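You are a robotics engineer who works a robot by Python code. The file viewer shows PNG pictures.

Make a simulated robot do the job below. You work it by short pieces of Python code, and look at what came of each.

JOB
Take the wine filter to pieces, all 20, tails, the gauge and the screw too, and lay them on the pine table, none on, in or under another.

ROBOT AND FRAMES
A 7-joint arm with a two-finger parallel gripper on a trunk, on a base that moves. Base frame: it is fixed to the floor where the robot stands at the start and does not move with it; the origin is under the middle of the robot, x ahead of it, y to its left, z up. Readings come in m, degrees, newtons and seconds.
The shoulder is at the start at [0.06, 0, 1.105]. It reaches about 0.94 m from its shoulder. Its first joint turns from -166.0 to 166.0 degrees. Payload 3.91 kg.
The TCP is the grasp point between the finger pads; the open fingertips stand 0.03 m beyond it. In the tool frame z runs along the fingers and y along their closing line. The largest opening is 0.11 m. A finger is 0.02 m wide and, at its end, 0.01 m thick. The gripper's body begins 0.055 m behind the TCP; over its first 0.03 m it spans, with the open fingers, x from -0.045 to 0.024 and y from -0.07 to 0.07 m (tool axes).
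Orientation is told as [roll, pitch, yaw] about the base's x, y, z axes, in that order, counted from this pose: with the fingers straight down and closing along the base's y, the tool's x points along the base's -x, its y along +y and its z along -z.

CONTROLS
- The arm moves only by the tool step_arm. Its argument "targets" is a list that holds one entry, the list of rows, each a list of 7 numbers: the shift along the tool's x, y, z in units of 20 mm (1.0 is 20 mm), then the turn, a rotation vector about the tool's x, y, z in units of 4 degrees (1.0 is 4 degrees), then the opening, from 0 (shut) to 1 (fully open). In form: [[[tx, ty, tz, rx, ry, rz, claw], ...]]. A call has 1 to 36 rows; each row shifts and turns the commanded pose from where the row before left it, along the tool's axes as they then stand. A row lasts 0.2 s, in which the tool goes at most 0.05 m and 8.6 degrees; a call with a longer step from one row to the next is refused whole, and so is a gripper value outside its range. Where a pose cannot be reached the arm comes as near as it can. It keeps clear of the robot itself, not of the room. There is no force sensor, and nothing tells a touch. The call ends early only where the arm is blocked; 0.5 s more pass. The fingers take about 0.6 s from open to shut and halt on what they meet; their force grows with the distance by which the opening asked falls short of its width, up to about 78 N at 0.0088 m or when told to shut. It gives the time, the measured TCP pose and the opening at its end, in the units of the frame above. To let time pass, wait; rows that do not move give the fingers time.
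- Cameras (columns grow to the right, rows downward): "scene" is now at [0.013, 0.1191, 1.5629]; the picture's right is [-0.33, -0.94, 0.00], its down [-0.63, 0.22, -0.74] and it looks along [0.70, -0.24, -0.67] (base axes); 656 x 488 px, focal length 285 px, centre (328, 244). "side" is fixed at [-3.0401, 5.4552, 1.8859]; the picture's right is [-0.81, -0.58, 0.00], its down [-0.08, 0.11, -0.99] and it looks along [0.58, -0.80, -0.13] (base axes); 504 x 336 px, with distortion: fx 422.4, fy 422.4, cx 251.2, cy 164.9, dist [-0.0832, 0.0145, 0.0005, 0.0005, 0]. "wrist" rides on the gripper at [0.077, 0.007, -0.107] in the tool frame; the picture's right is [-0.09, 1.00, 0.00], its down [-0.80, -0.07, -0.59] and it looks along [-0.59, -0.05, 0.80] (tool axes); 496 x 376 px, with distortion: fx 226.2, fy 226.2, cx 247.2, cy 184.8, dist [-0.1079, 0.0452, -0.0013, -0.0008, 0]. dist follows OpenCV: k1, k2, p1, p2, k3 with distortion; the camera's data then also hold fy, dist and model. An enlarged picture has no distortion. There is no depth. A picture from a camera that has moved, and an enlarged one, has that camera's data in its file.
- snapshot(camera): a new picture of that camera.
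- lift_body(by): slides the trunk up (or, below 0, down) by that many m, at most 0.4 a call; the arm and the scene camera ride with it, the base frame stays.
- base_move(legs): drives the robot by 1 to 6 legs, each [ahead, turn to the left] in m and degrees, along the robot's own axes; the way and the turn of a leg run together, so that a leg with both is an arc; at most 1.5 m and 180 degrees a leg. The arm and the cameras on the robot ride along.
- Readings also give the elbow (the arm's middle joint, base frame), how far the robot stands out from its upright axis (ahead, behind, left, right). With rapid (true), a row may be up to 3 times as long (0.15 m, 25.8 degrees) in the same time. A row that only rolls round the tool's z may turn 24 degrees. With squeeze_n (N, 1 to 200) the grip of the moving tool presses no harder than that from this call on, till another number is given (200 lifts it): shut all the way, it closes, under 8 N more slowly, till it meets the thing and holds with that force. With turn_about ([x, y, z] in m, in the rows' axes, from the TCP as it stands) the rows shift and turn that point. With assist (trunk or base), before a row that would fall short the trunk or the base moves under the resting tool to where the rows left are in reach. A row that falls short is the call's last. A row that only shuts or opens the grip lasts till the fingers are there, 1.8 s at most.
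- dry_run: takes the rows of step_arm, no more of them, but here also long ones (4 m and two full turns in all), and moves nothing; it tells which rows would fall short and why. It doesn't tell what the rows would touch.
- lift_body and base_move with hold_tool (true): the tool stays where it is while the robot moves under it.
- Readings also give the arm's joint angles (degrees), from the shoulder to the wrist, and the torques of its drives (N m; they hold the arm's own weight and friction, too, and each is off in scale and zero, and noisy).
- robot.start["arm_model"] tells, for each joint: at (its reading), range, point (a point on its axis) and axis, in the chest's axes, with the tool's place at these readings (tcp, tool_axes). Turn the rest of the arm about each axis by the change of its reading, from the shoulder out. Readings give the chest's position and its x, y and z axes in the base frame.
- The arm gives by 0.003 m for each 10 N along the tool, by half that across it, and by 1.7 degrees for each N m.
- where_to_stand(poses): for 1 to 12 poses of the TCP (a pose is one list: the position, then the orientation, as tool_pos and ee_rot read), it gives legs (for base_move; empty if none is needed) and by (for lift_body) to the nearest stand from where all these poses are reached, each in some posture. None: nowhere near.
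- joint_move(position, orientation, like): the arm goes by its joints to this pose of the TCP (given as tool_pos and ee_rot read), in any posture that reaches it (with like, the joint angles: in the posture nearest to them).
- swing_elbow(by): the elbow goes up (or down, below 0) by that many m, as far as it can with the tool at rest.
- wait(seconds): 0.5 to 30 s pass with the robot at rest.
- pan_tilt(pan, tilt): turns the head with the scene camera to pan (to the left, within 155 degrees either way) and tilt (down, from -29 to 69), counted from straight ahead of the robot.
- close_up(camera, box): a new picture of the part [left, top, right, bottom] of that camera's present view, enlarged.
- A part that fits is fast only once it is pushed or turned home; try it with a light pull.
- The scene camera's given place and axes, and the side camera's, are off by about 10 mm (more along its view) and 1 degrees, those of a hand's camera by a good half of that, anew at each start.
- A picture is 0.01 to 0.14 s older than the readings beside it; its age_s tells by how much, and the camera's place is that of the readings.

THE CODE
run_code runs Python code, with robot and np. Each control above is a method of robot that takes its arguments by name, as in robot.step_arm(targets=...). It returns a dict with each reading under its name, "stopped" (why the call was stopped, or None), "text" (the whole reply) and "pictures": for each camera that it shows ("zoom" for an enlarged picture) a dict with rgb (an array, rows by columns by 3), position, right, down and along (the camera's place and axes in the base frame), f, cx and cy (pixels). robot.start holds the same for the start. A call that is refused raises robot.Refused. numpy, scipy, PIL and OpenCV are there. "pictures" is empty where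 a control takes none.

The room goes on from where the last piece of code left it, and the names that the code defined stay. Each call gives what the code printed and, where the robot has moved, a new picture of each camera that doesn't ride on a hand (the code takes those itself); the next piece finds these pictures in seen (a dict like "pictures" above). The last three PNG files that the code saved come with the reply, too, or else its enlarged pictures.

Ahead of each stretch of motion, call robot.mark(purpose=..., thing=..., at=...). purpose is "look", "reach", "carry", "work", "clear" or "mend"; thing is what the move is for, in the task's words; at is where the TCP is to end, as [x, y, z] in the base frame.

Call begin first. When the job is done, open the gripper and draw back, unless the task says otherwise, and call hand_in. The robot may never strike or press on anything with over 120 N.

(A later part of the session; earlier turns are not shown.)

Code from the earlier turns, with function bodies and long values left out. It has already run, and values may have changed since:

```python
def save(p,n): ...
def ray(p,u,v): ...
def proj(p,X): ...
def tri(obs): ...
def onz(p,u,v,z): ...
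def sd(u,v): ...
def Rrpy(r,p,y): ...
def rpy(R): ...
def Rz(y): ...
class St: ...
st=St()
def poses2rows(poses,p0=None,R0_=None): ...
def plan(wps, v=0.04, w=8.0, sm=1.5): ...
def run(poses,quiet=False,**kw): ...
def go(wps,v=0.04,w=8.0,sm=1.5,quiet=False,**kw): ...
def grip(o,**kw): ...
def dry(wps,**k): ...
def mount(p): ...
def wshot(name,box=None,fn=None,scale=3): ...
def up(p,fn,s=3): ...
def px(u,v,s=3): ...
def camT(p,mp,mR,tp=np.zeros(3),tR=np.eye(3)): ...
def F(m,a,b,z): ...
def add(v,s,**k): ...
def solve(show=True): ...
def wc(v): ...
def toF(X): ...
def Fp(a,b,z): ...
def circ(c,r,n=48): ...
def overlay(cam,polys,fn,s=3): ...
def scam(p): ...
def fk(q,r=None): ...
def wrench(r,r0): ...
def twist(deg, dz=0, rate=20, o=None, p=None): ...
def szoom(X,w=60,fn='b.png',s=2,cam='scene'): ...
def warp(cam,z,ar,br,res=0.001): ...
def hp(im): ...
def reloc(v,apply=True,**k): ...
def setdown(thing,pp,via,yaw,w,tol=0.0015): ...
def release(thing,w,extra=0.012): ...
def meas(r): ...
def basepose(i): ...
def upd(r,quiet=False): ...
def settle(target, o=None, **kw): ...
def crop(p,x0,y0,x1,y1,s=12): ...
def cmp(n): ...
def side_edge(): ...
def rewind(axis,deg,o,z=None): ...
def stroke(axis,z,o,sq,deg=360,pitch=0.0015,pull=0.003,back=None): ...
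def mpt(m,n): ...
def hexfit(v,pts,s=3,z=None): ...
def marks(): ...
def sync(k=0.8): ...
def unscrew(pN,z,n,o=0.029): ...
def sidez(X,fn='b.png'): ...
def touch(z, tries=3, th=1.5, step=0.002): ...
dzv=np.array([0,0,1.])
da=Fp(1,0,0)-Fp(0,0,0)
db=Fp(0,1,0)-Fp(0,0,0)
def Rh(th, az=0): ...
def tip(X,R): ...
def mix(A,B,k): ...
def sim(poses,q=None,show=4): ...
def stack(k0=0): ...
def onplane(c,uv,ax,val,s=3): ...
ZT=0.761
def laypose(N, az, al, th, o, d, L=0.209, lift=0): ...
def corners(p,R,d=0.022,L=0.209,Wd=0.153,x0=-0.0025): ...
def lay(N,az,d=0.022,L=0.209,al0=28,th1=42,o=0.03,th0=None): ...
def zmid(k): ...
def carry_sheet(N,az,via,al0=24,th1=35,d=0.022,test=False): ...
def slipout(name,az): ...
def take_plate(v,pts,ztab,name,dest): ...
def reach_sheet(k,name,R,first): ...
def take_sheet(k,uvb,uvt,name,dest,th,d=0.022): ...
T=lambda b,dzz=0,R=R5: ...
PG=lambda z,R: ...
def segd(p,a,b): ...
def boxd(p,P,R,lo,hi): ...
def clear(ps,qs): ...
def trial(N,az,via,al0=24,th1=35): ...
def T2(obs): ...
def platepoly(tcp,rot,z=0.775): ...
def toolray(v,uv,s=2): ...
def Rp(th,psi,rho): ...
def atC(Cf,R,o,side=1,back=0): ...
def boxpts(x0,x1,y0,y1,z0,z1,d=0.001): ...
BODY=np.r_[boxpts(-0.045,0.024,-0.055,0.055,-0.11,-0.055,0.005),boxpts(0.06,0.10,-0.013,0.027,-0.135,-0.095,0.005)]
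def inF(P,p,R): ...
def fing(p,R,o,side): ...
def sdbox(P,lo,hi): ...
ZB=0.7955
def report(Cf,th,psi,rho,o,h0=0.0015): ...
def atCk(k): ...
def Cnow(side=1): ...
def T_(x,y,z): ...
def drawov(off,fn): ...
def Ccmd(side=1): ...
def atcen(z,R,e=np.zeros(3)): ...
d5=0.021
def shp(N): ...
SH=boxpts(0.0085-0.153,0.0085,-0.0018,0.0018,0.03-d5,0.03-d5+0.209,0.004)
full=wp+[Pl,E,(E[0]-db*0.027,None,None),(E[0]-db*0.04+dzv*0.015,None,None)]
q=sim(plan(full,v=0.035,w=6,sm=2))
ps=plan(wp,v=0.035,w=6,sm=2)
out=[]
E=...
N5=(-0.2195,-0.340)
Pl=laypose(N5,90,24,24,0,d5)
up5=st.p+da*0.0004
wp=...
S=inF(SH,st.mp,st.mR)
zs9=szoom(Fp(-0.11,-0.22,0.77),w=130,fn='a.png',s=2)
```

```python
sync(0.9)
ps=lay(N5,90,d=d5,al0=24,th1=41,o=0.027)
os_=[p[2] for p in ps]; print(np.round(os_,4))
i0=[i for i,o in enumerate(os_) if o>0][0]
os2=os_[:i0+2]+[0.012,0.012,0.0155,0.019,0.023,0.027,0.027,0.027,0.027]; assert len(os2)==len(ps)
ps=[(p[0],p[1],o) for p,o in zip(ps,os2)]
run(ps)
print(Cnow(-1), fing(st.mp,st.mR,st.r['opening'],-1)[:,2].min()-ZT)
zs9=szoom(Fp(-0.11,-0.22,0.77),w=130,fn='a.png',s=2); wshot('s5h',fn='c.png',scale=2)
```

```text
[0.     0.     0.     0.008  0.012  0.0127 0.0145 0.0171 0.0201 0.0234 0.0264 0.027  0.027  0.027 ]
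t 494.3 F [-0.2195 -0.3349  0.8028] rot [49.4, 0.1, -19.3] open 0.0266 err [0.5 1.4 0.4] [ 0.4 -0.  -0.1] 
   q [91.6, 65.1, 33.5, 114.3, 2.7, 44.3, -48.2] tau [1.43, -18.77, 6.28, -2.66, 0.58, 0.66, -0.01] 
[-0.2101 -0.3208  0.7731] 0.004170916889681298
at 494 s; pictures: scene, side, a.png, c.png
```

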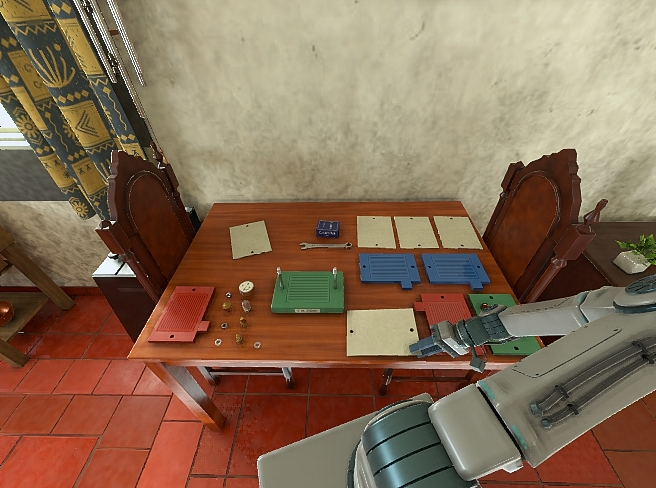

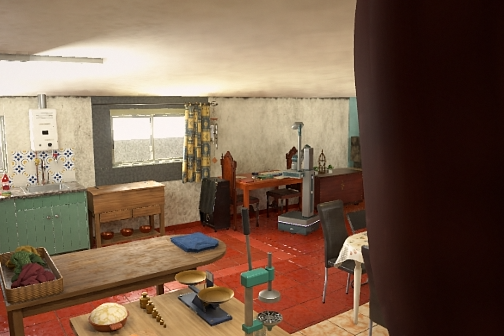

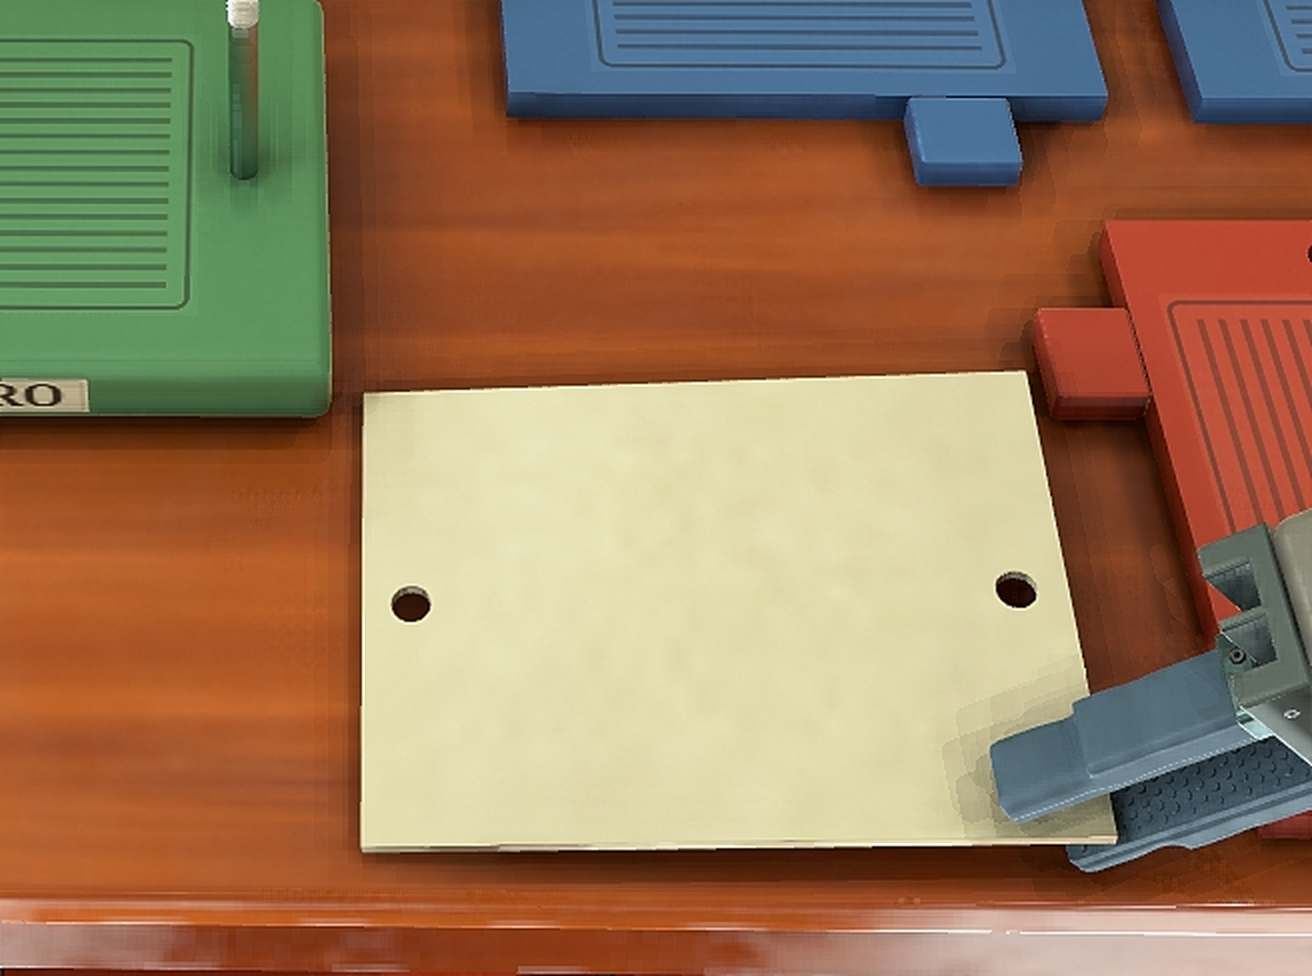

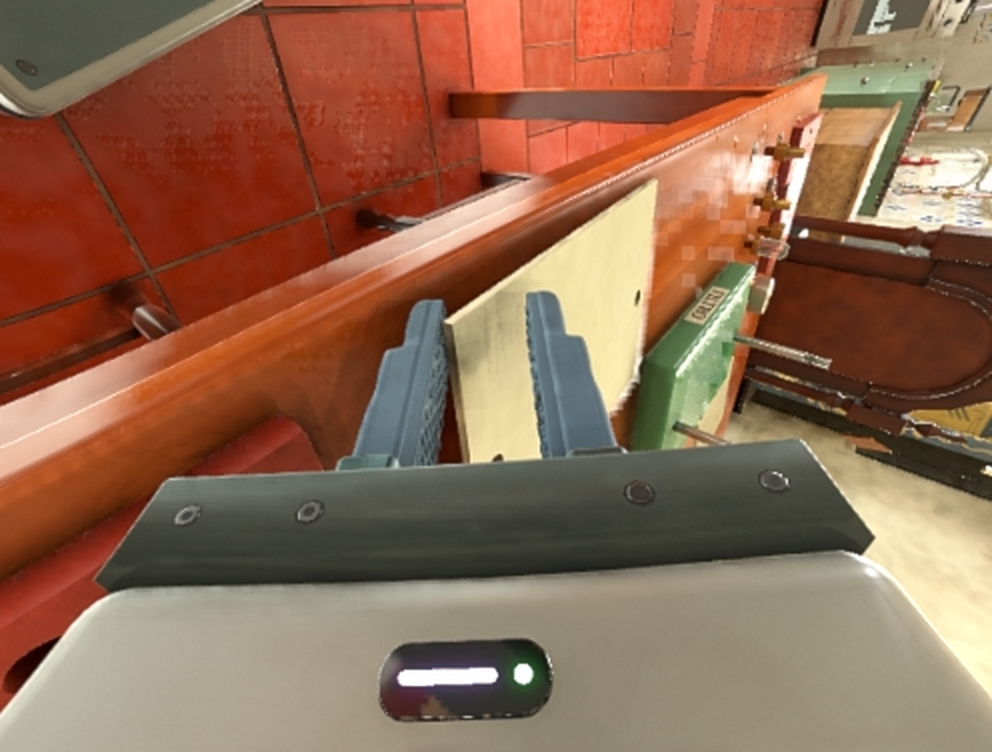

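```python
L0=Ccmd(-1)
ps=[atC(L0+[0,-s_,z_],Rh(th,90),st.o,-1) for s_,z_,th in[(0.0015,-0.0003,39.5),(0.004,-0.0008,37.5),(0.007,-0.0012,36),(0.010,-0.0014,35),(0.013,-0.0014,35),(0.016,-0.0012,35.5),(0.0185,0,37)]]
for p,R,o in ps:
    L=fing(p,R,o,-1); print('finger-plate2 %.1f table %.1f'%(1e3*sdbox(L,(-0.216,-0.519,0.761),(-0.006,-0.379,0.7755)).min(),1e3*(L[:,2].min()-ZT)))
robot.mark(purpose='clear',thing='fifth sheet',at=list(Fp(-0.23,-0.40,0.96)))
run(ps)
zs9=szoom(Fp(-0.11,-0.22,0.77),w=130,fn='a.png',s=2); wshot('s5i',fn='c.png',scale=2); print(Cnow(-1))
```

```text
finger-plate2 16.4 table 3.1
finger-plate2 12.9 table 2.4
finger-plate2 9.7 table 1.9
finger-plate2 7.1 table 1.5
finger-plate2 5.4 table 1.5
finger-plate2 4.1 table 1.8
finger-plate2 4.5 table 3.2
t 496.1 F [-0.218  -0.3556  0.802 ] rot [53.2, 0.1, -19.3] open 0.0266 err [1.9 0.8 0.6] [ 0.2  0.  -0.1] 
   q [93.2, 67.7, 33.4, 109.3, 3.0, 50.9, -49.9] tau [1.87, -19.68, 6.39, -2.57, 0.61, 0.8, 0.07] 
[-0.2085 -0.3395  0.7734]
at 496 s; pictures: scene, side, a.png, c.png
```

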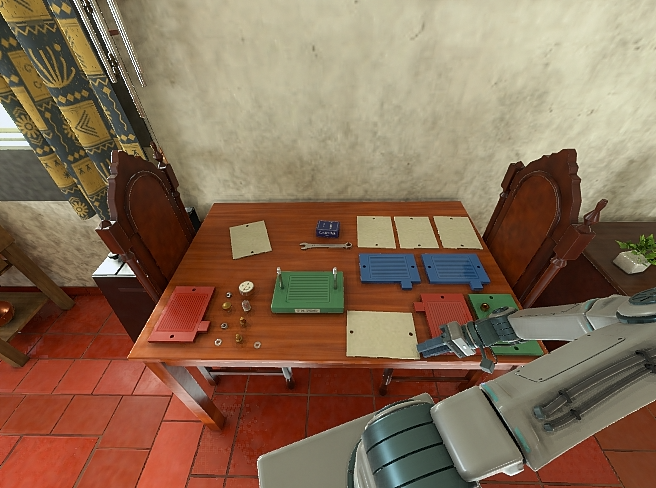

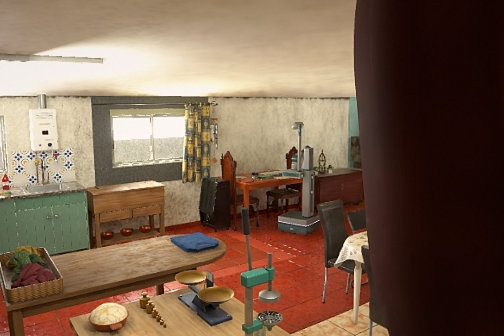

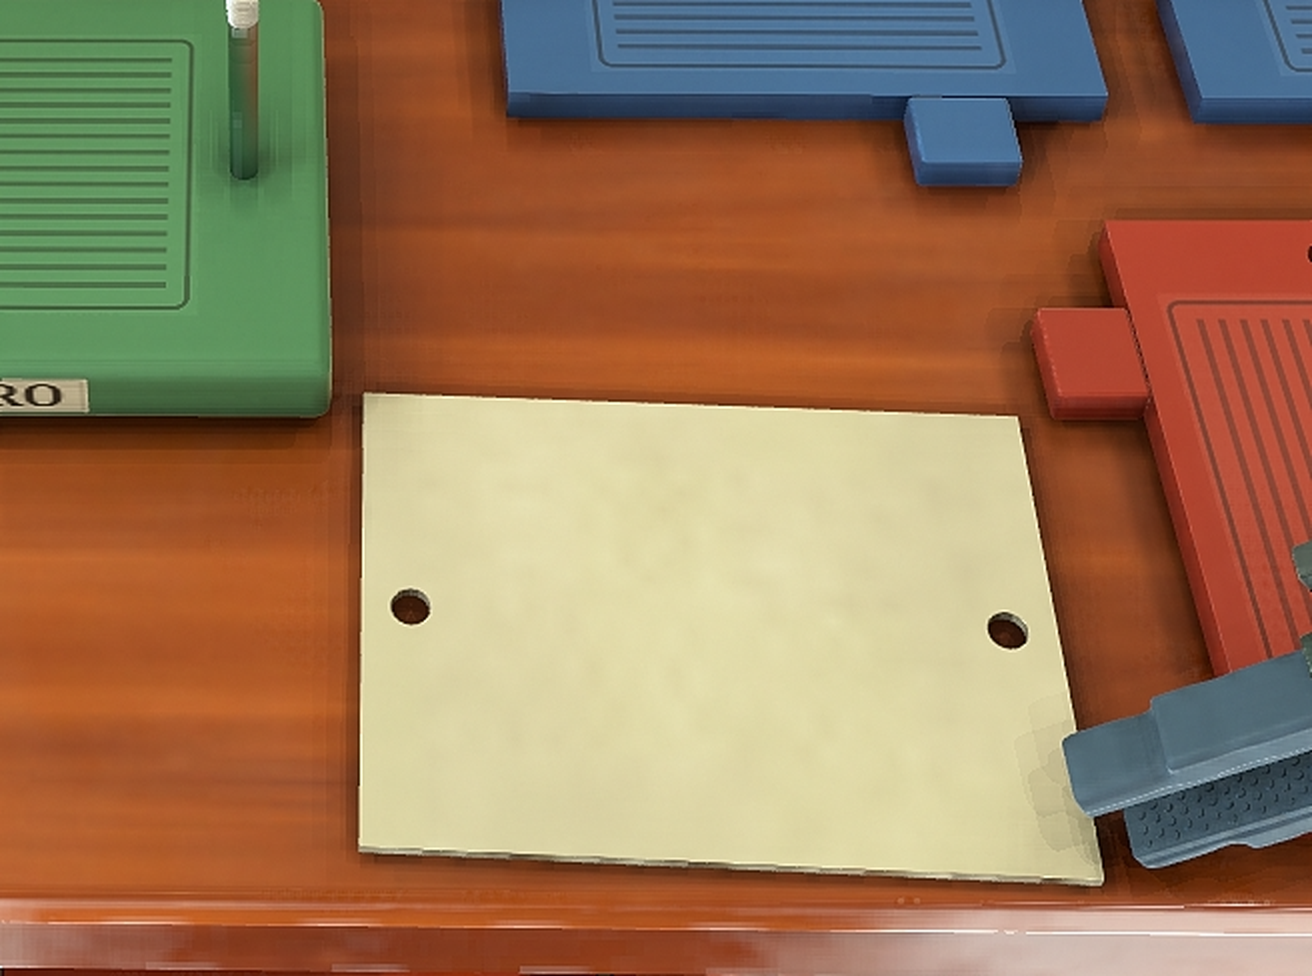

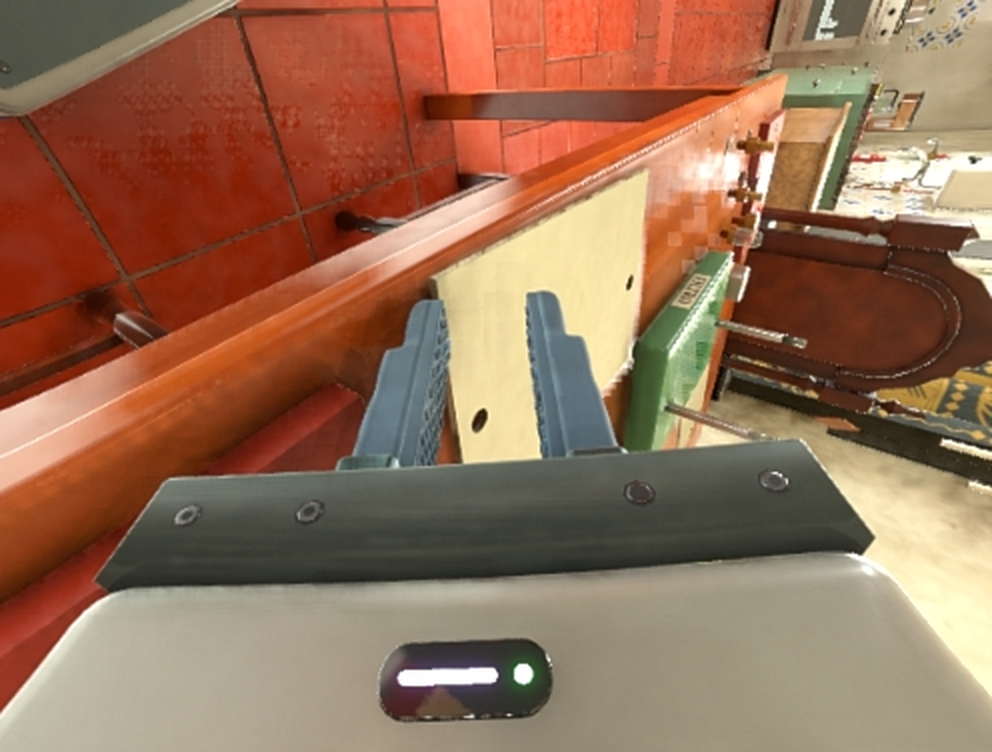

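```python
pe=Fp(-0.29,-0.39,0.97)
wp=[(st.p+dzv*0.035-db*0.006,None,None,0.015),(st.p+dzv*0.07-db*0.012-da*0.015,None,0.05),(pe,Rh(45,85),0.11)]
dry(wp,v=0.035,w=6,sm=2); q=sim(plan(wp,v=0.035,w=6,sm=2))
robot.mark(purpose='clear',thing='fifth sheet',at=list(pe))
go(wp,v=0.035,w=6,sm=2,squeeze_n=200)
for fn,box in [('a.png',[120,205,290,365]),('b.png',[255,205,425,365]),('c.png',[380,205,555,365])]:
    up(robot.close_up(camera='scene',box=box)['pictures']['zoom'],fn,2)
```

```text
every row is in reach
min [ 93.  37.  34. 109.   3.  51. -50.] max [109.  67.  41. 124.   9.  60. -49.] end [109.  37.  41. 124.   9.  60. -50.] maxstep 6.0 elbow [-0.5066 -0.4472  1.3883]
t 498.3 F [-0.2898 -0.3899  0.9724] rot [45.3, 0.2, -24.2] open 0.11 err [0.2 0.  2.4] [ 0.4  0.1 -0. ] 
   q [109.5, 37.2, 40.9, 124.2, 8.9, 60.0, -50.1] tau [1.03, -14.8, 5.1, -5.35, 0.71, 0.73, 0.06]
at 498 s; pictures: scene, side, a.png, b.png, c.png
```

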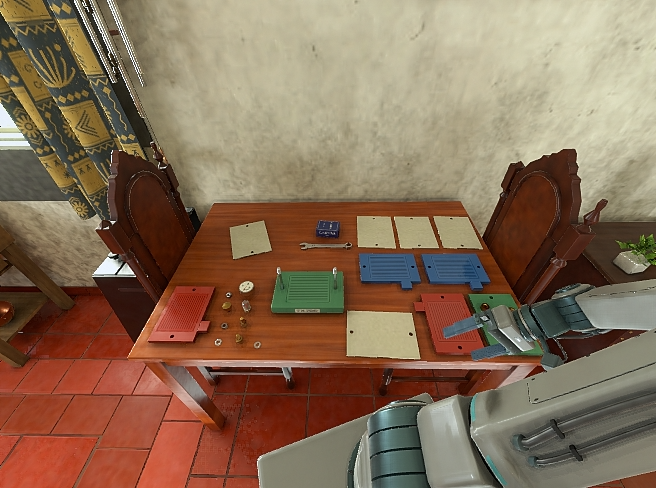

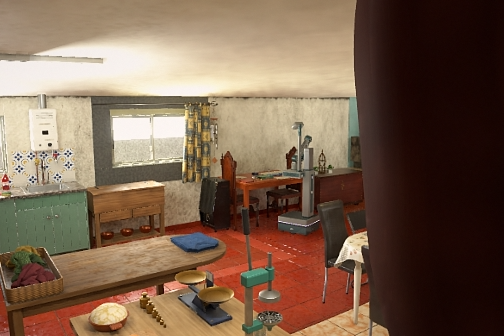

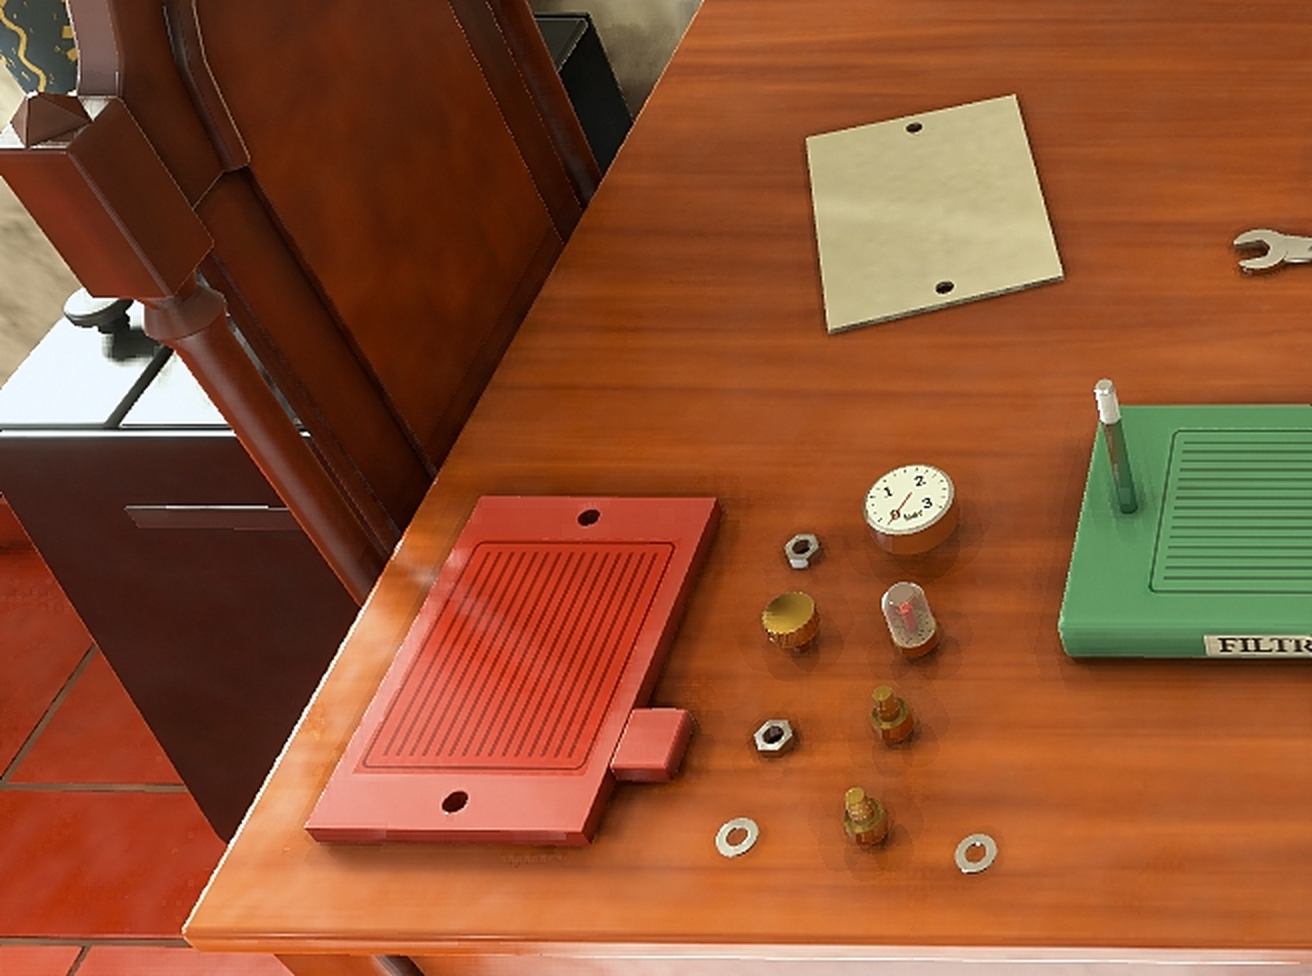

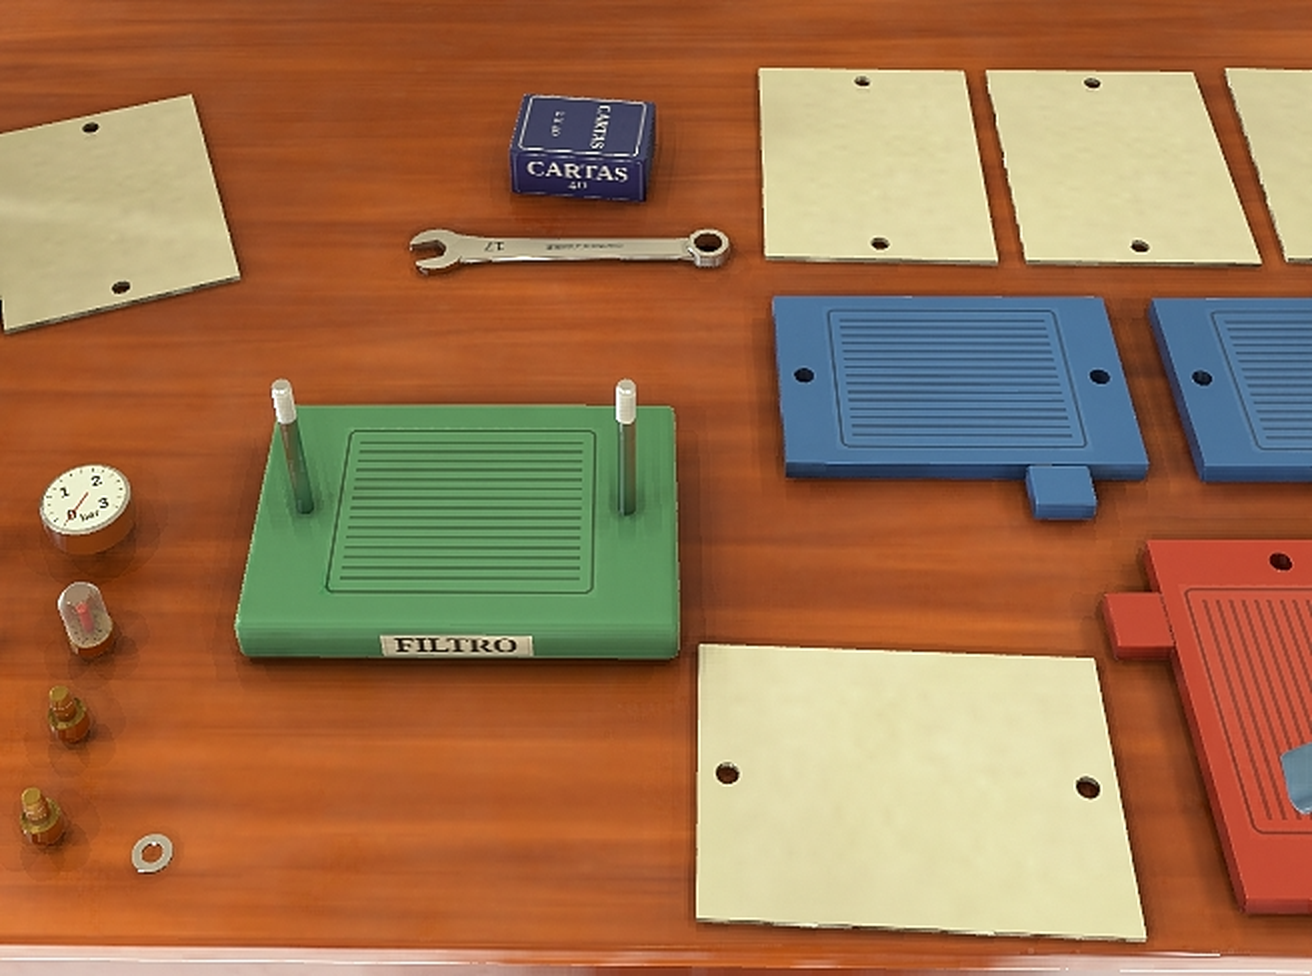

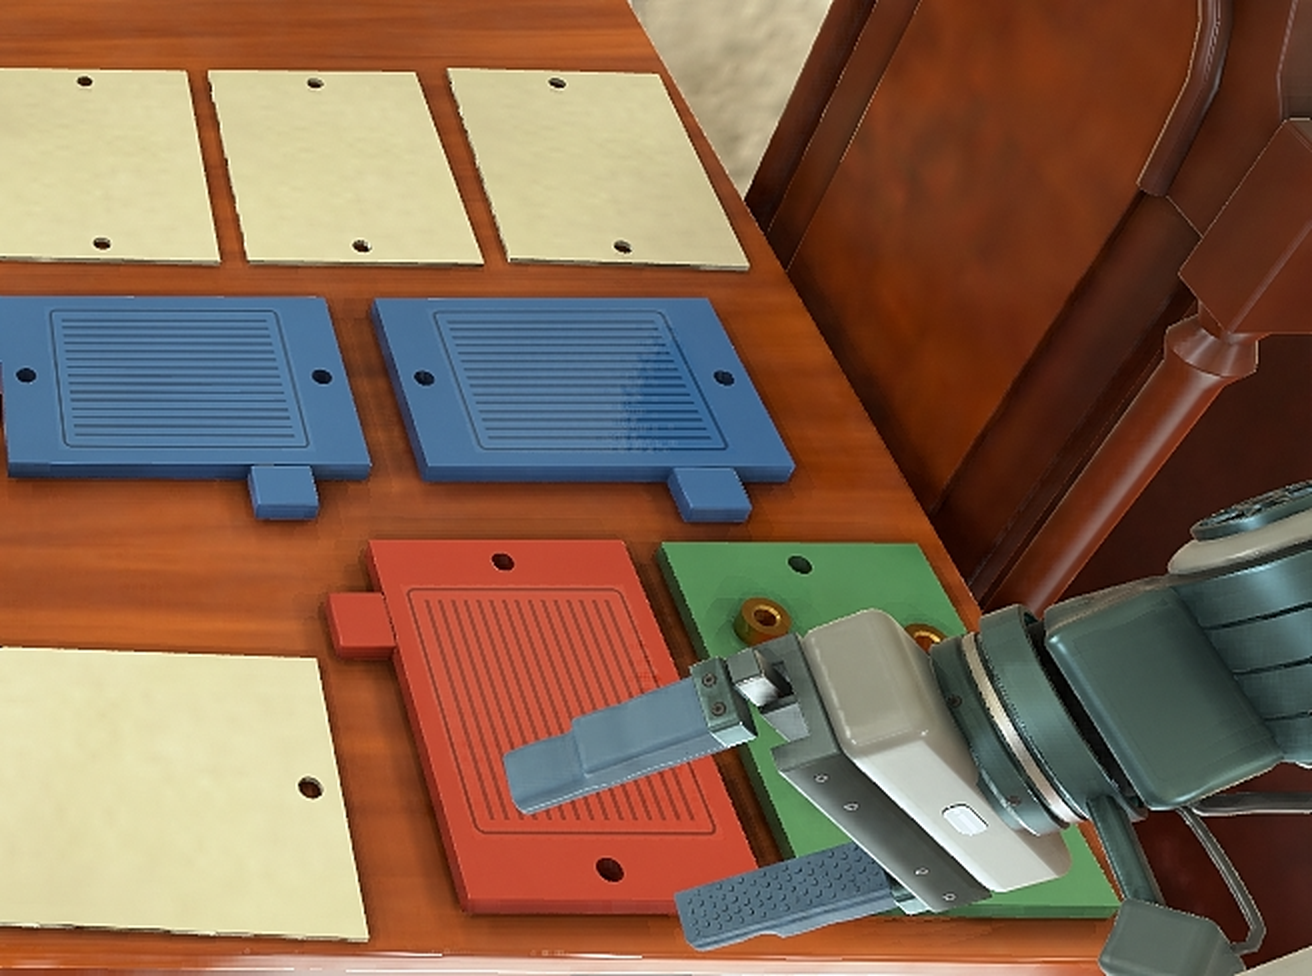

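Request:
hand_in()

```text
Handed in.
```

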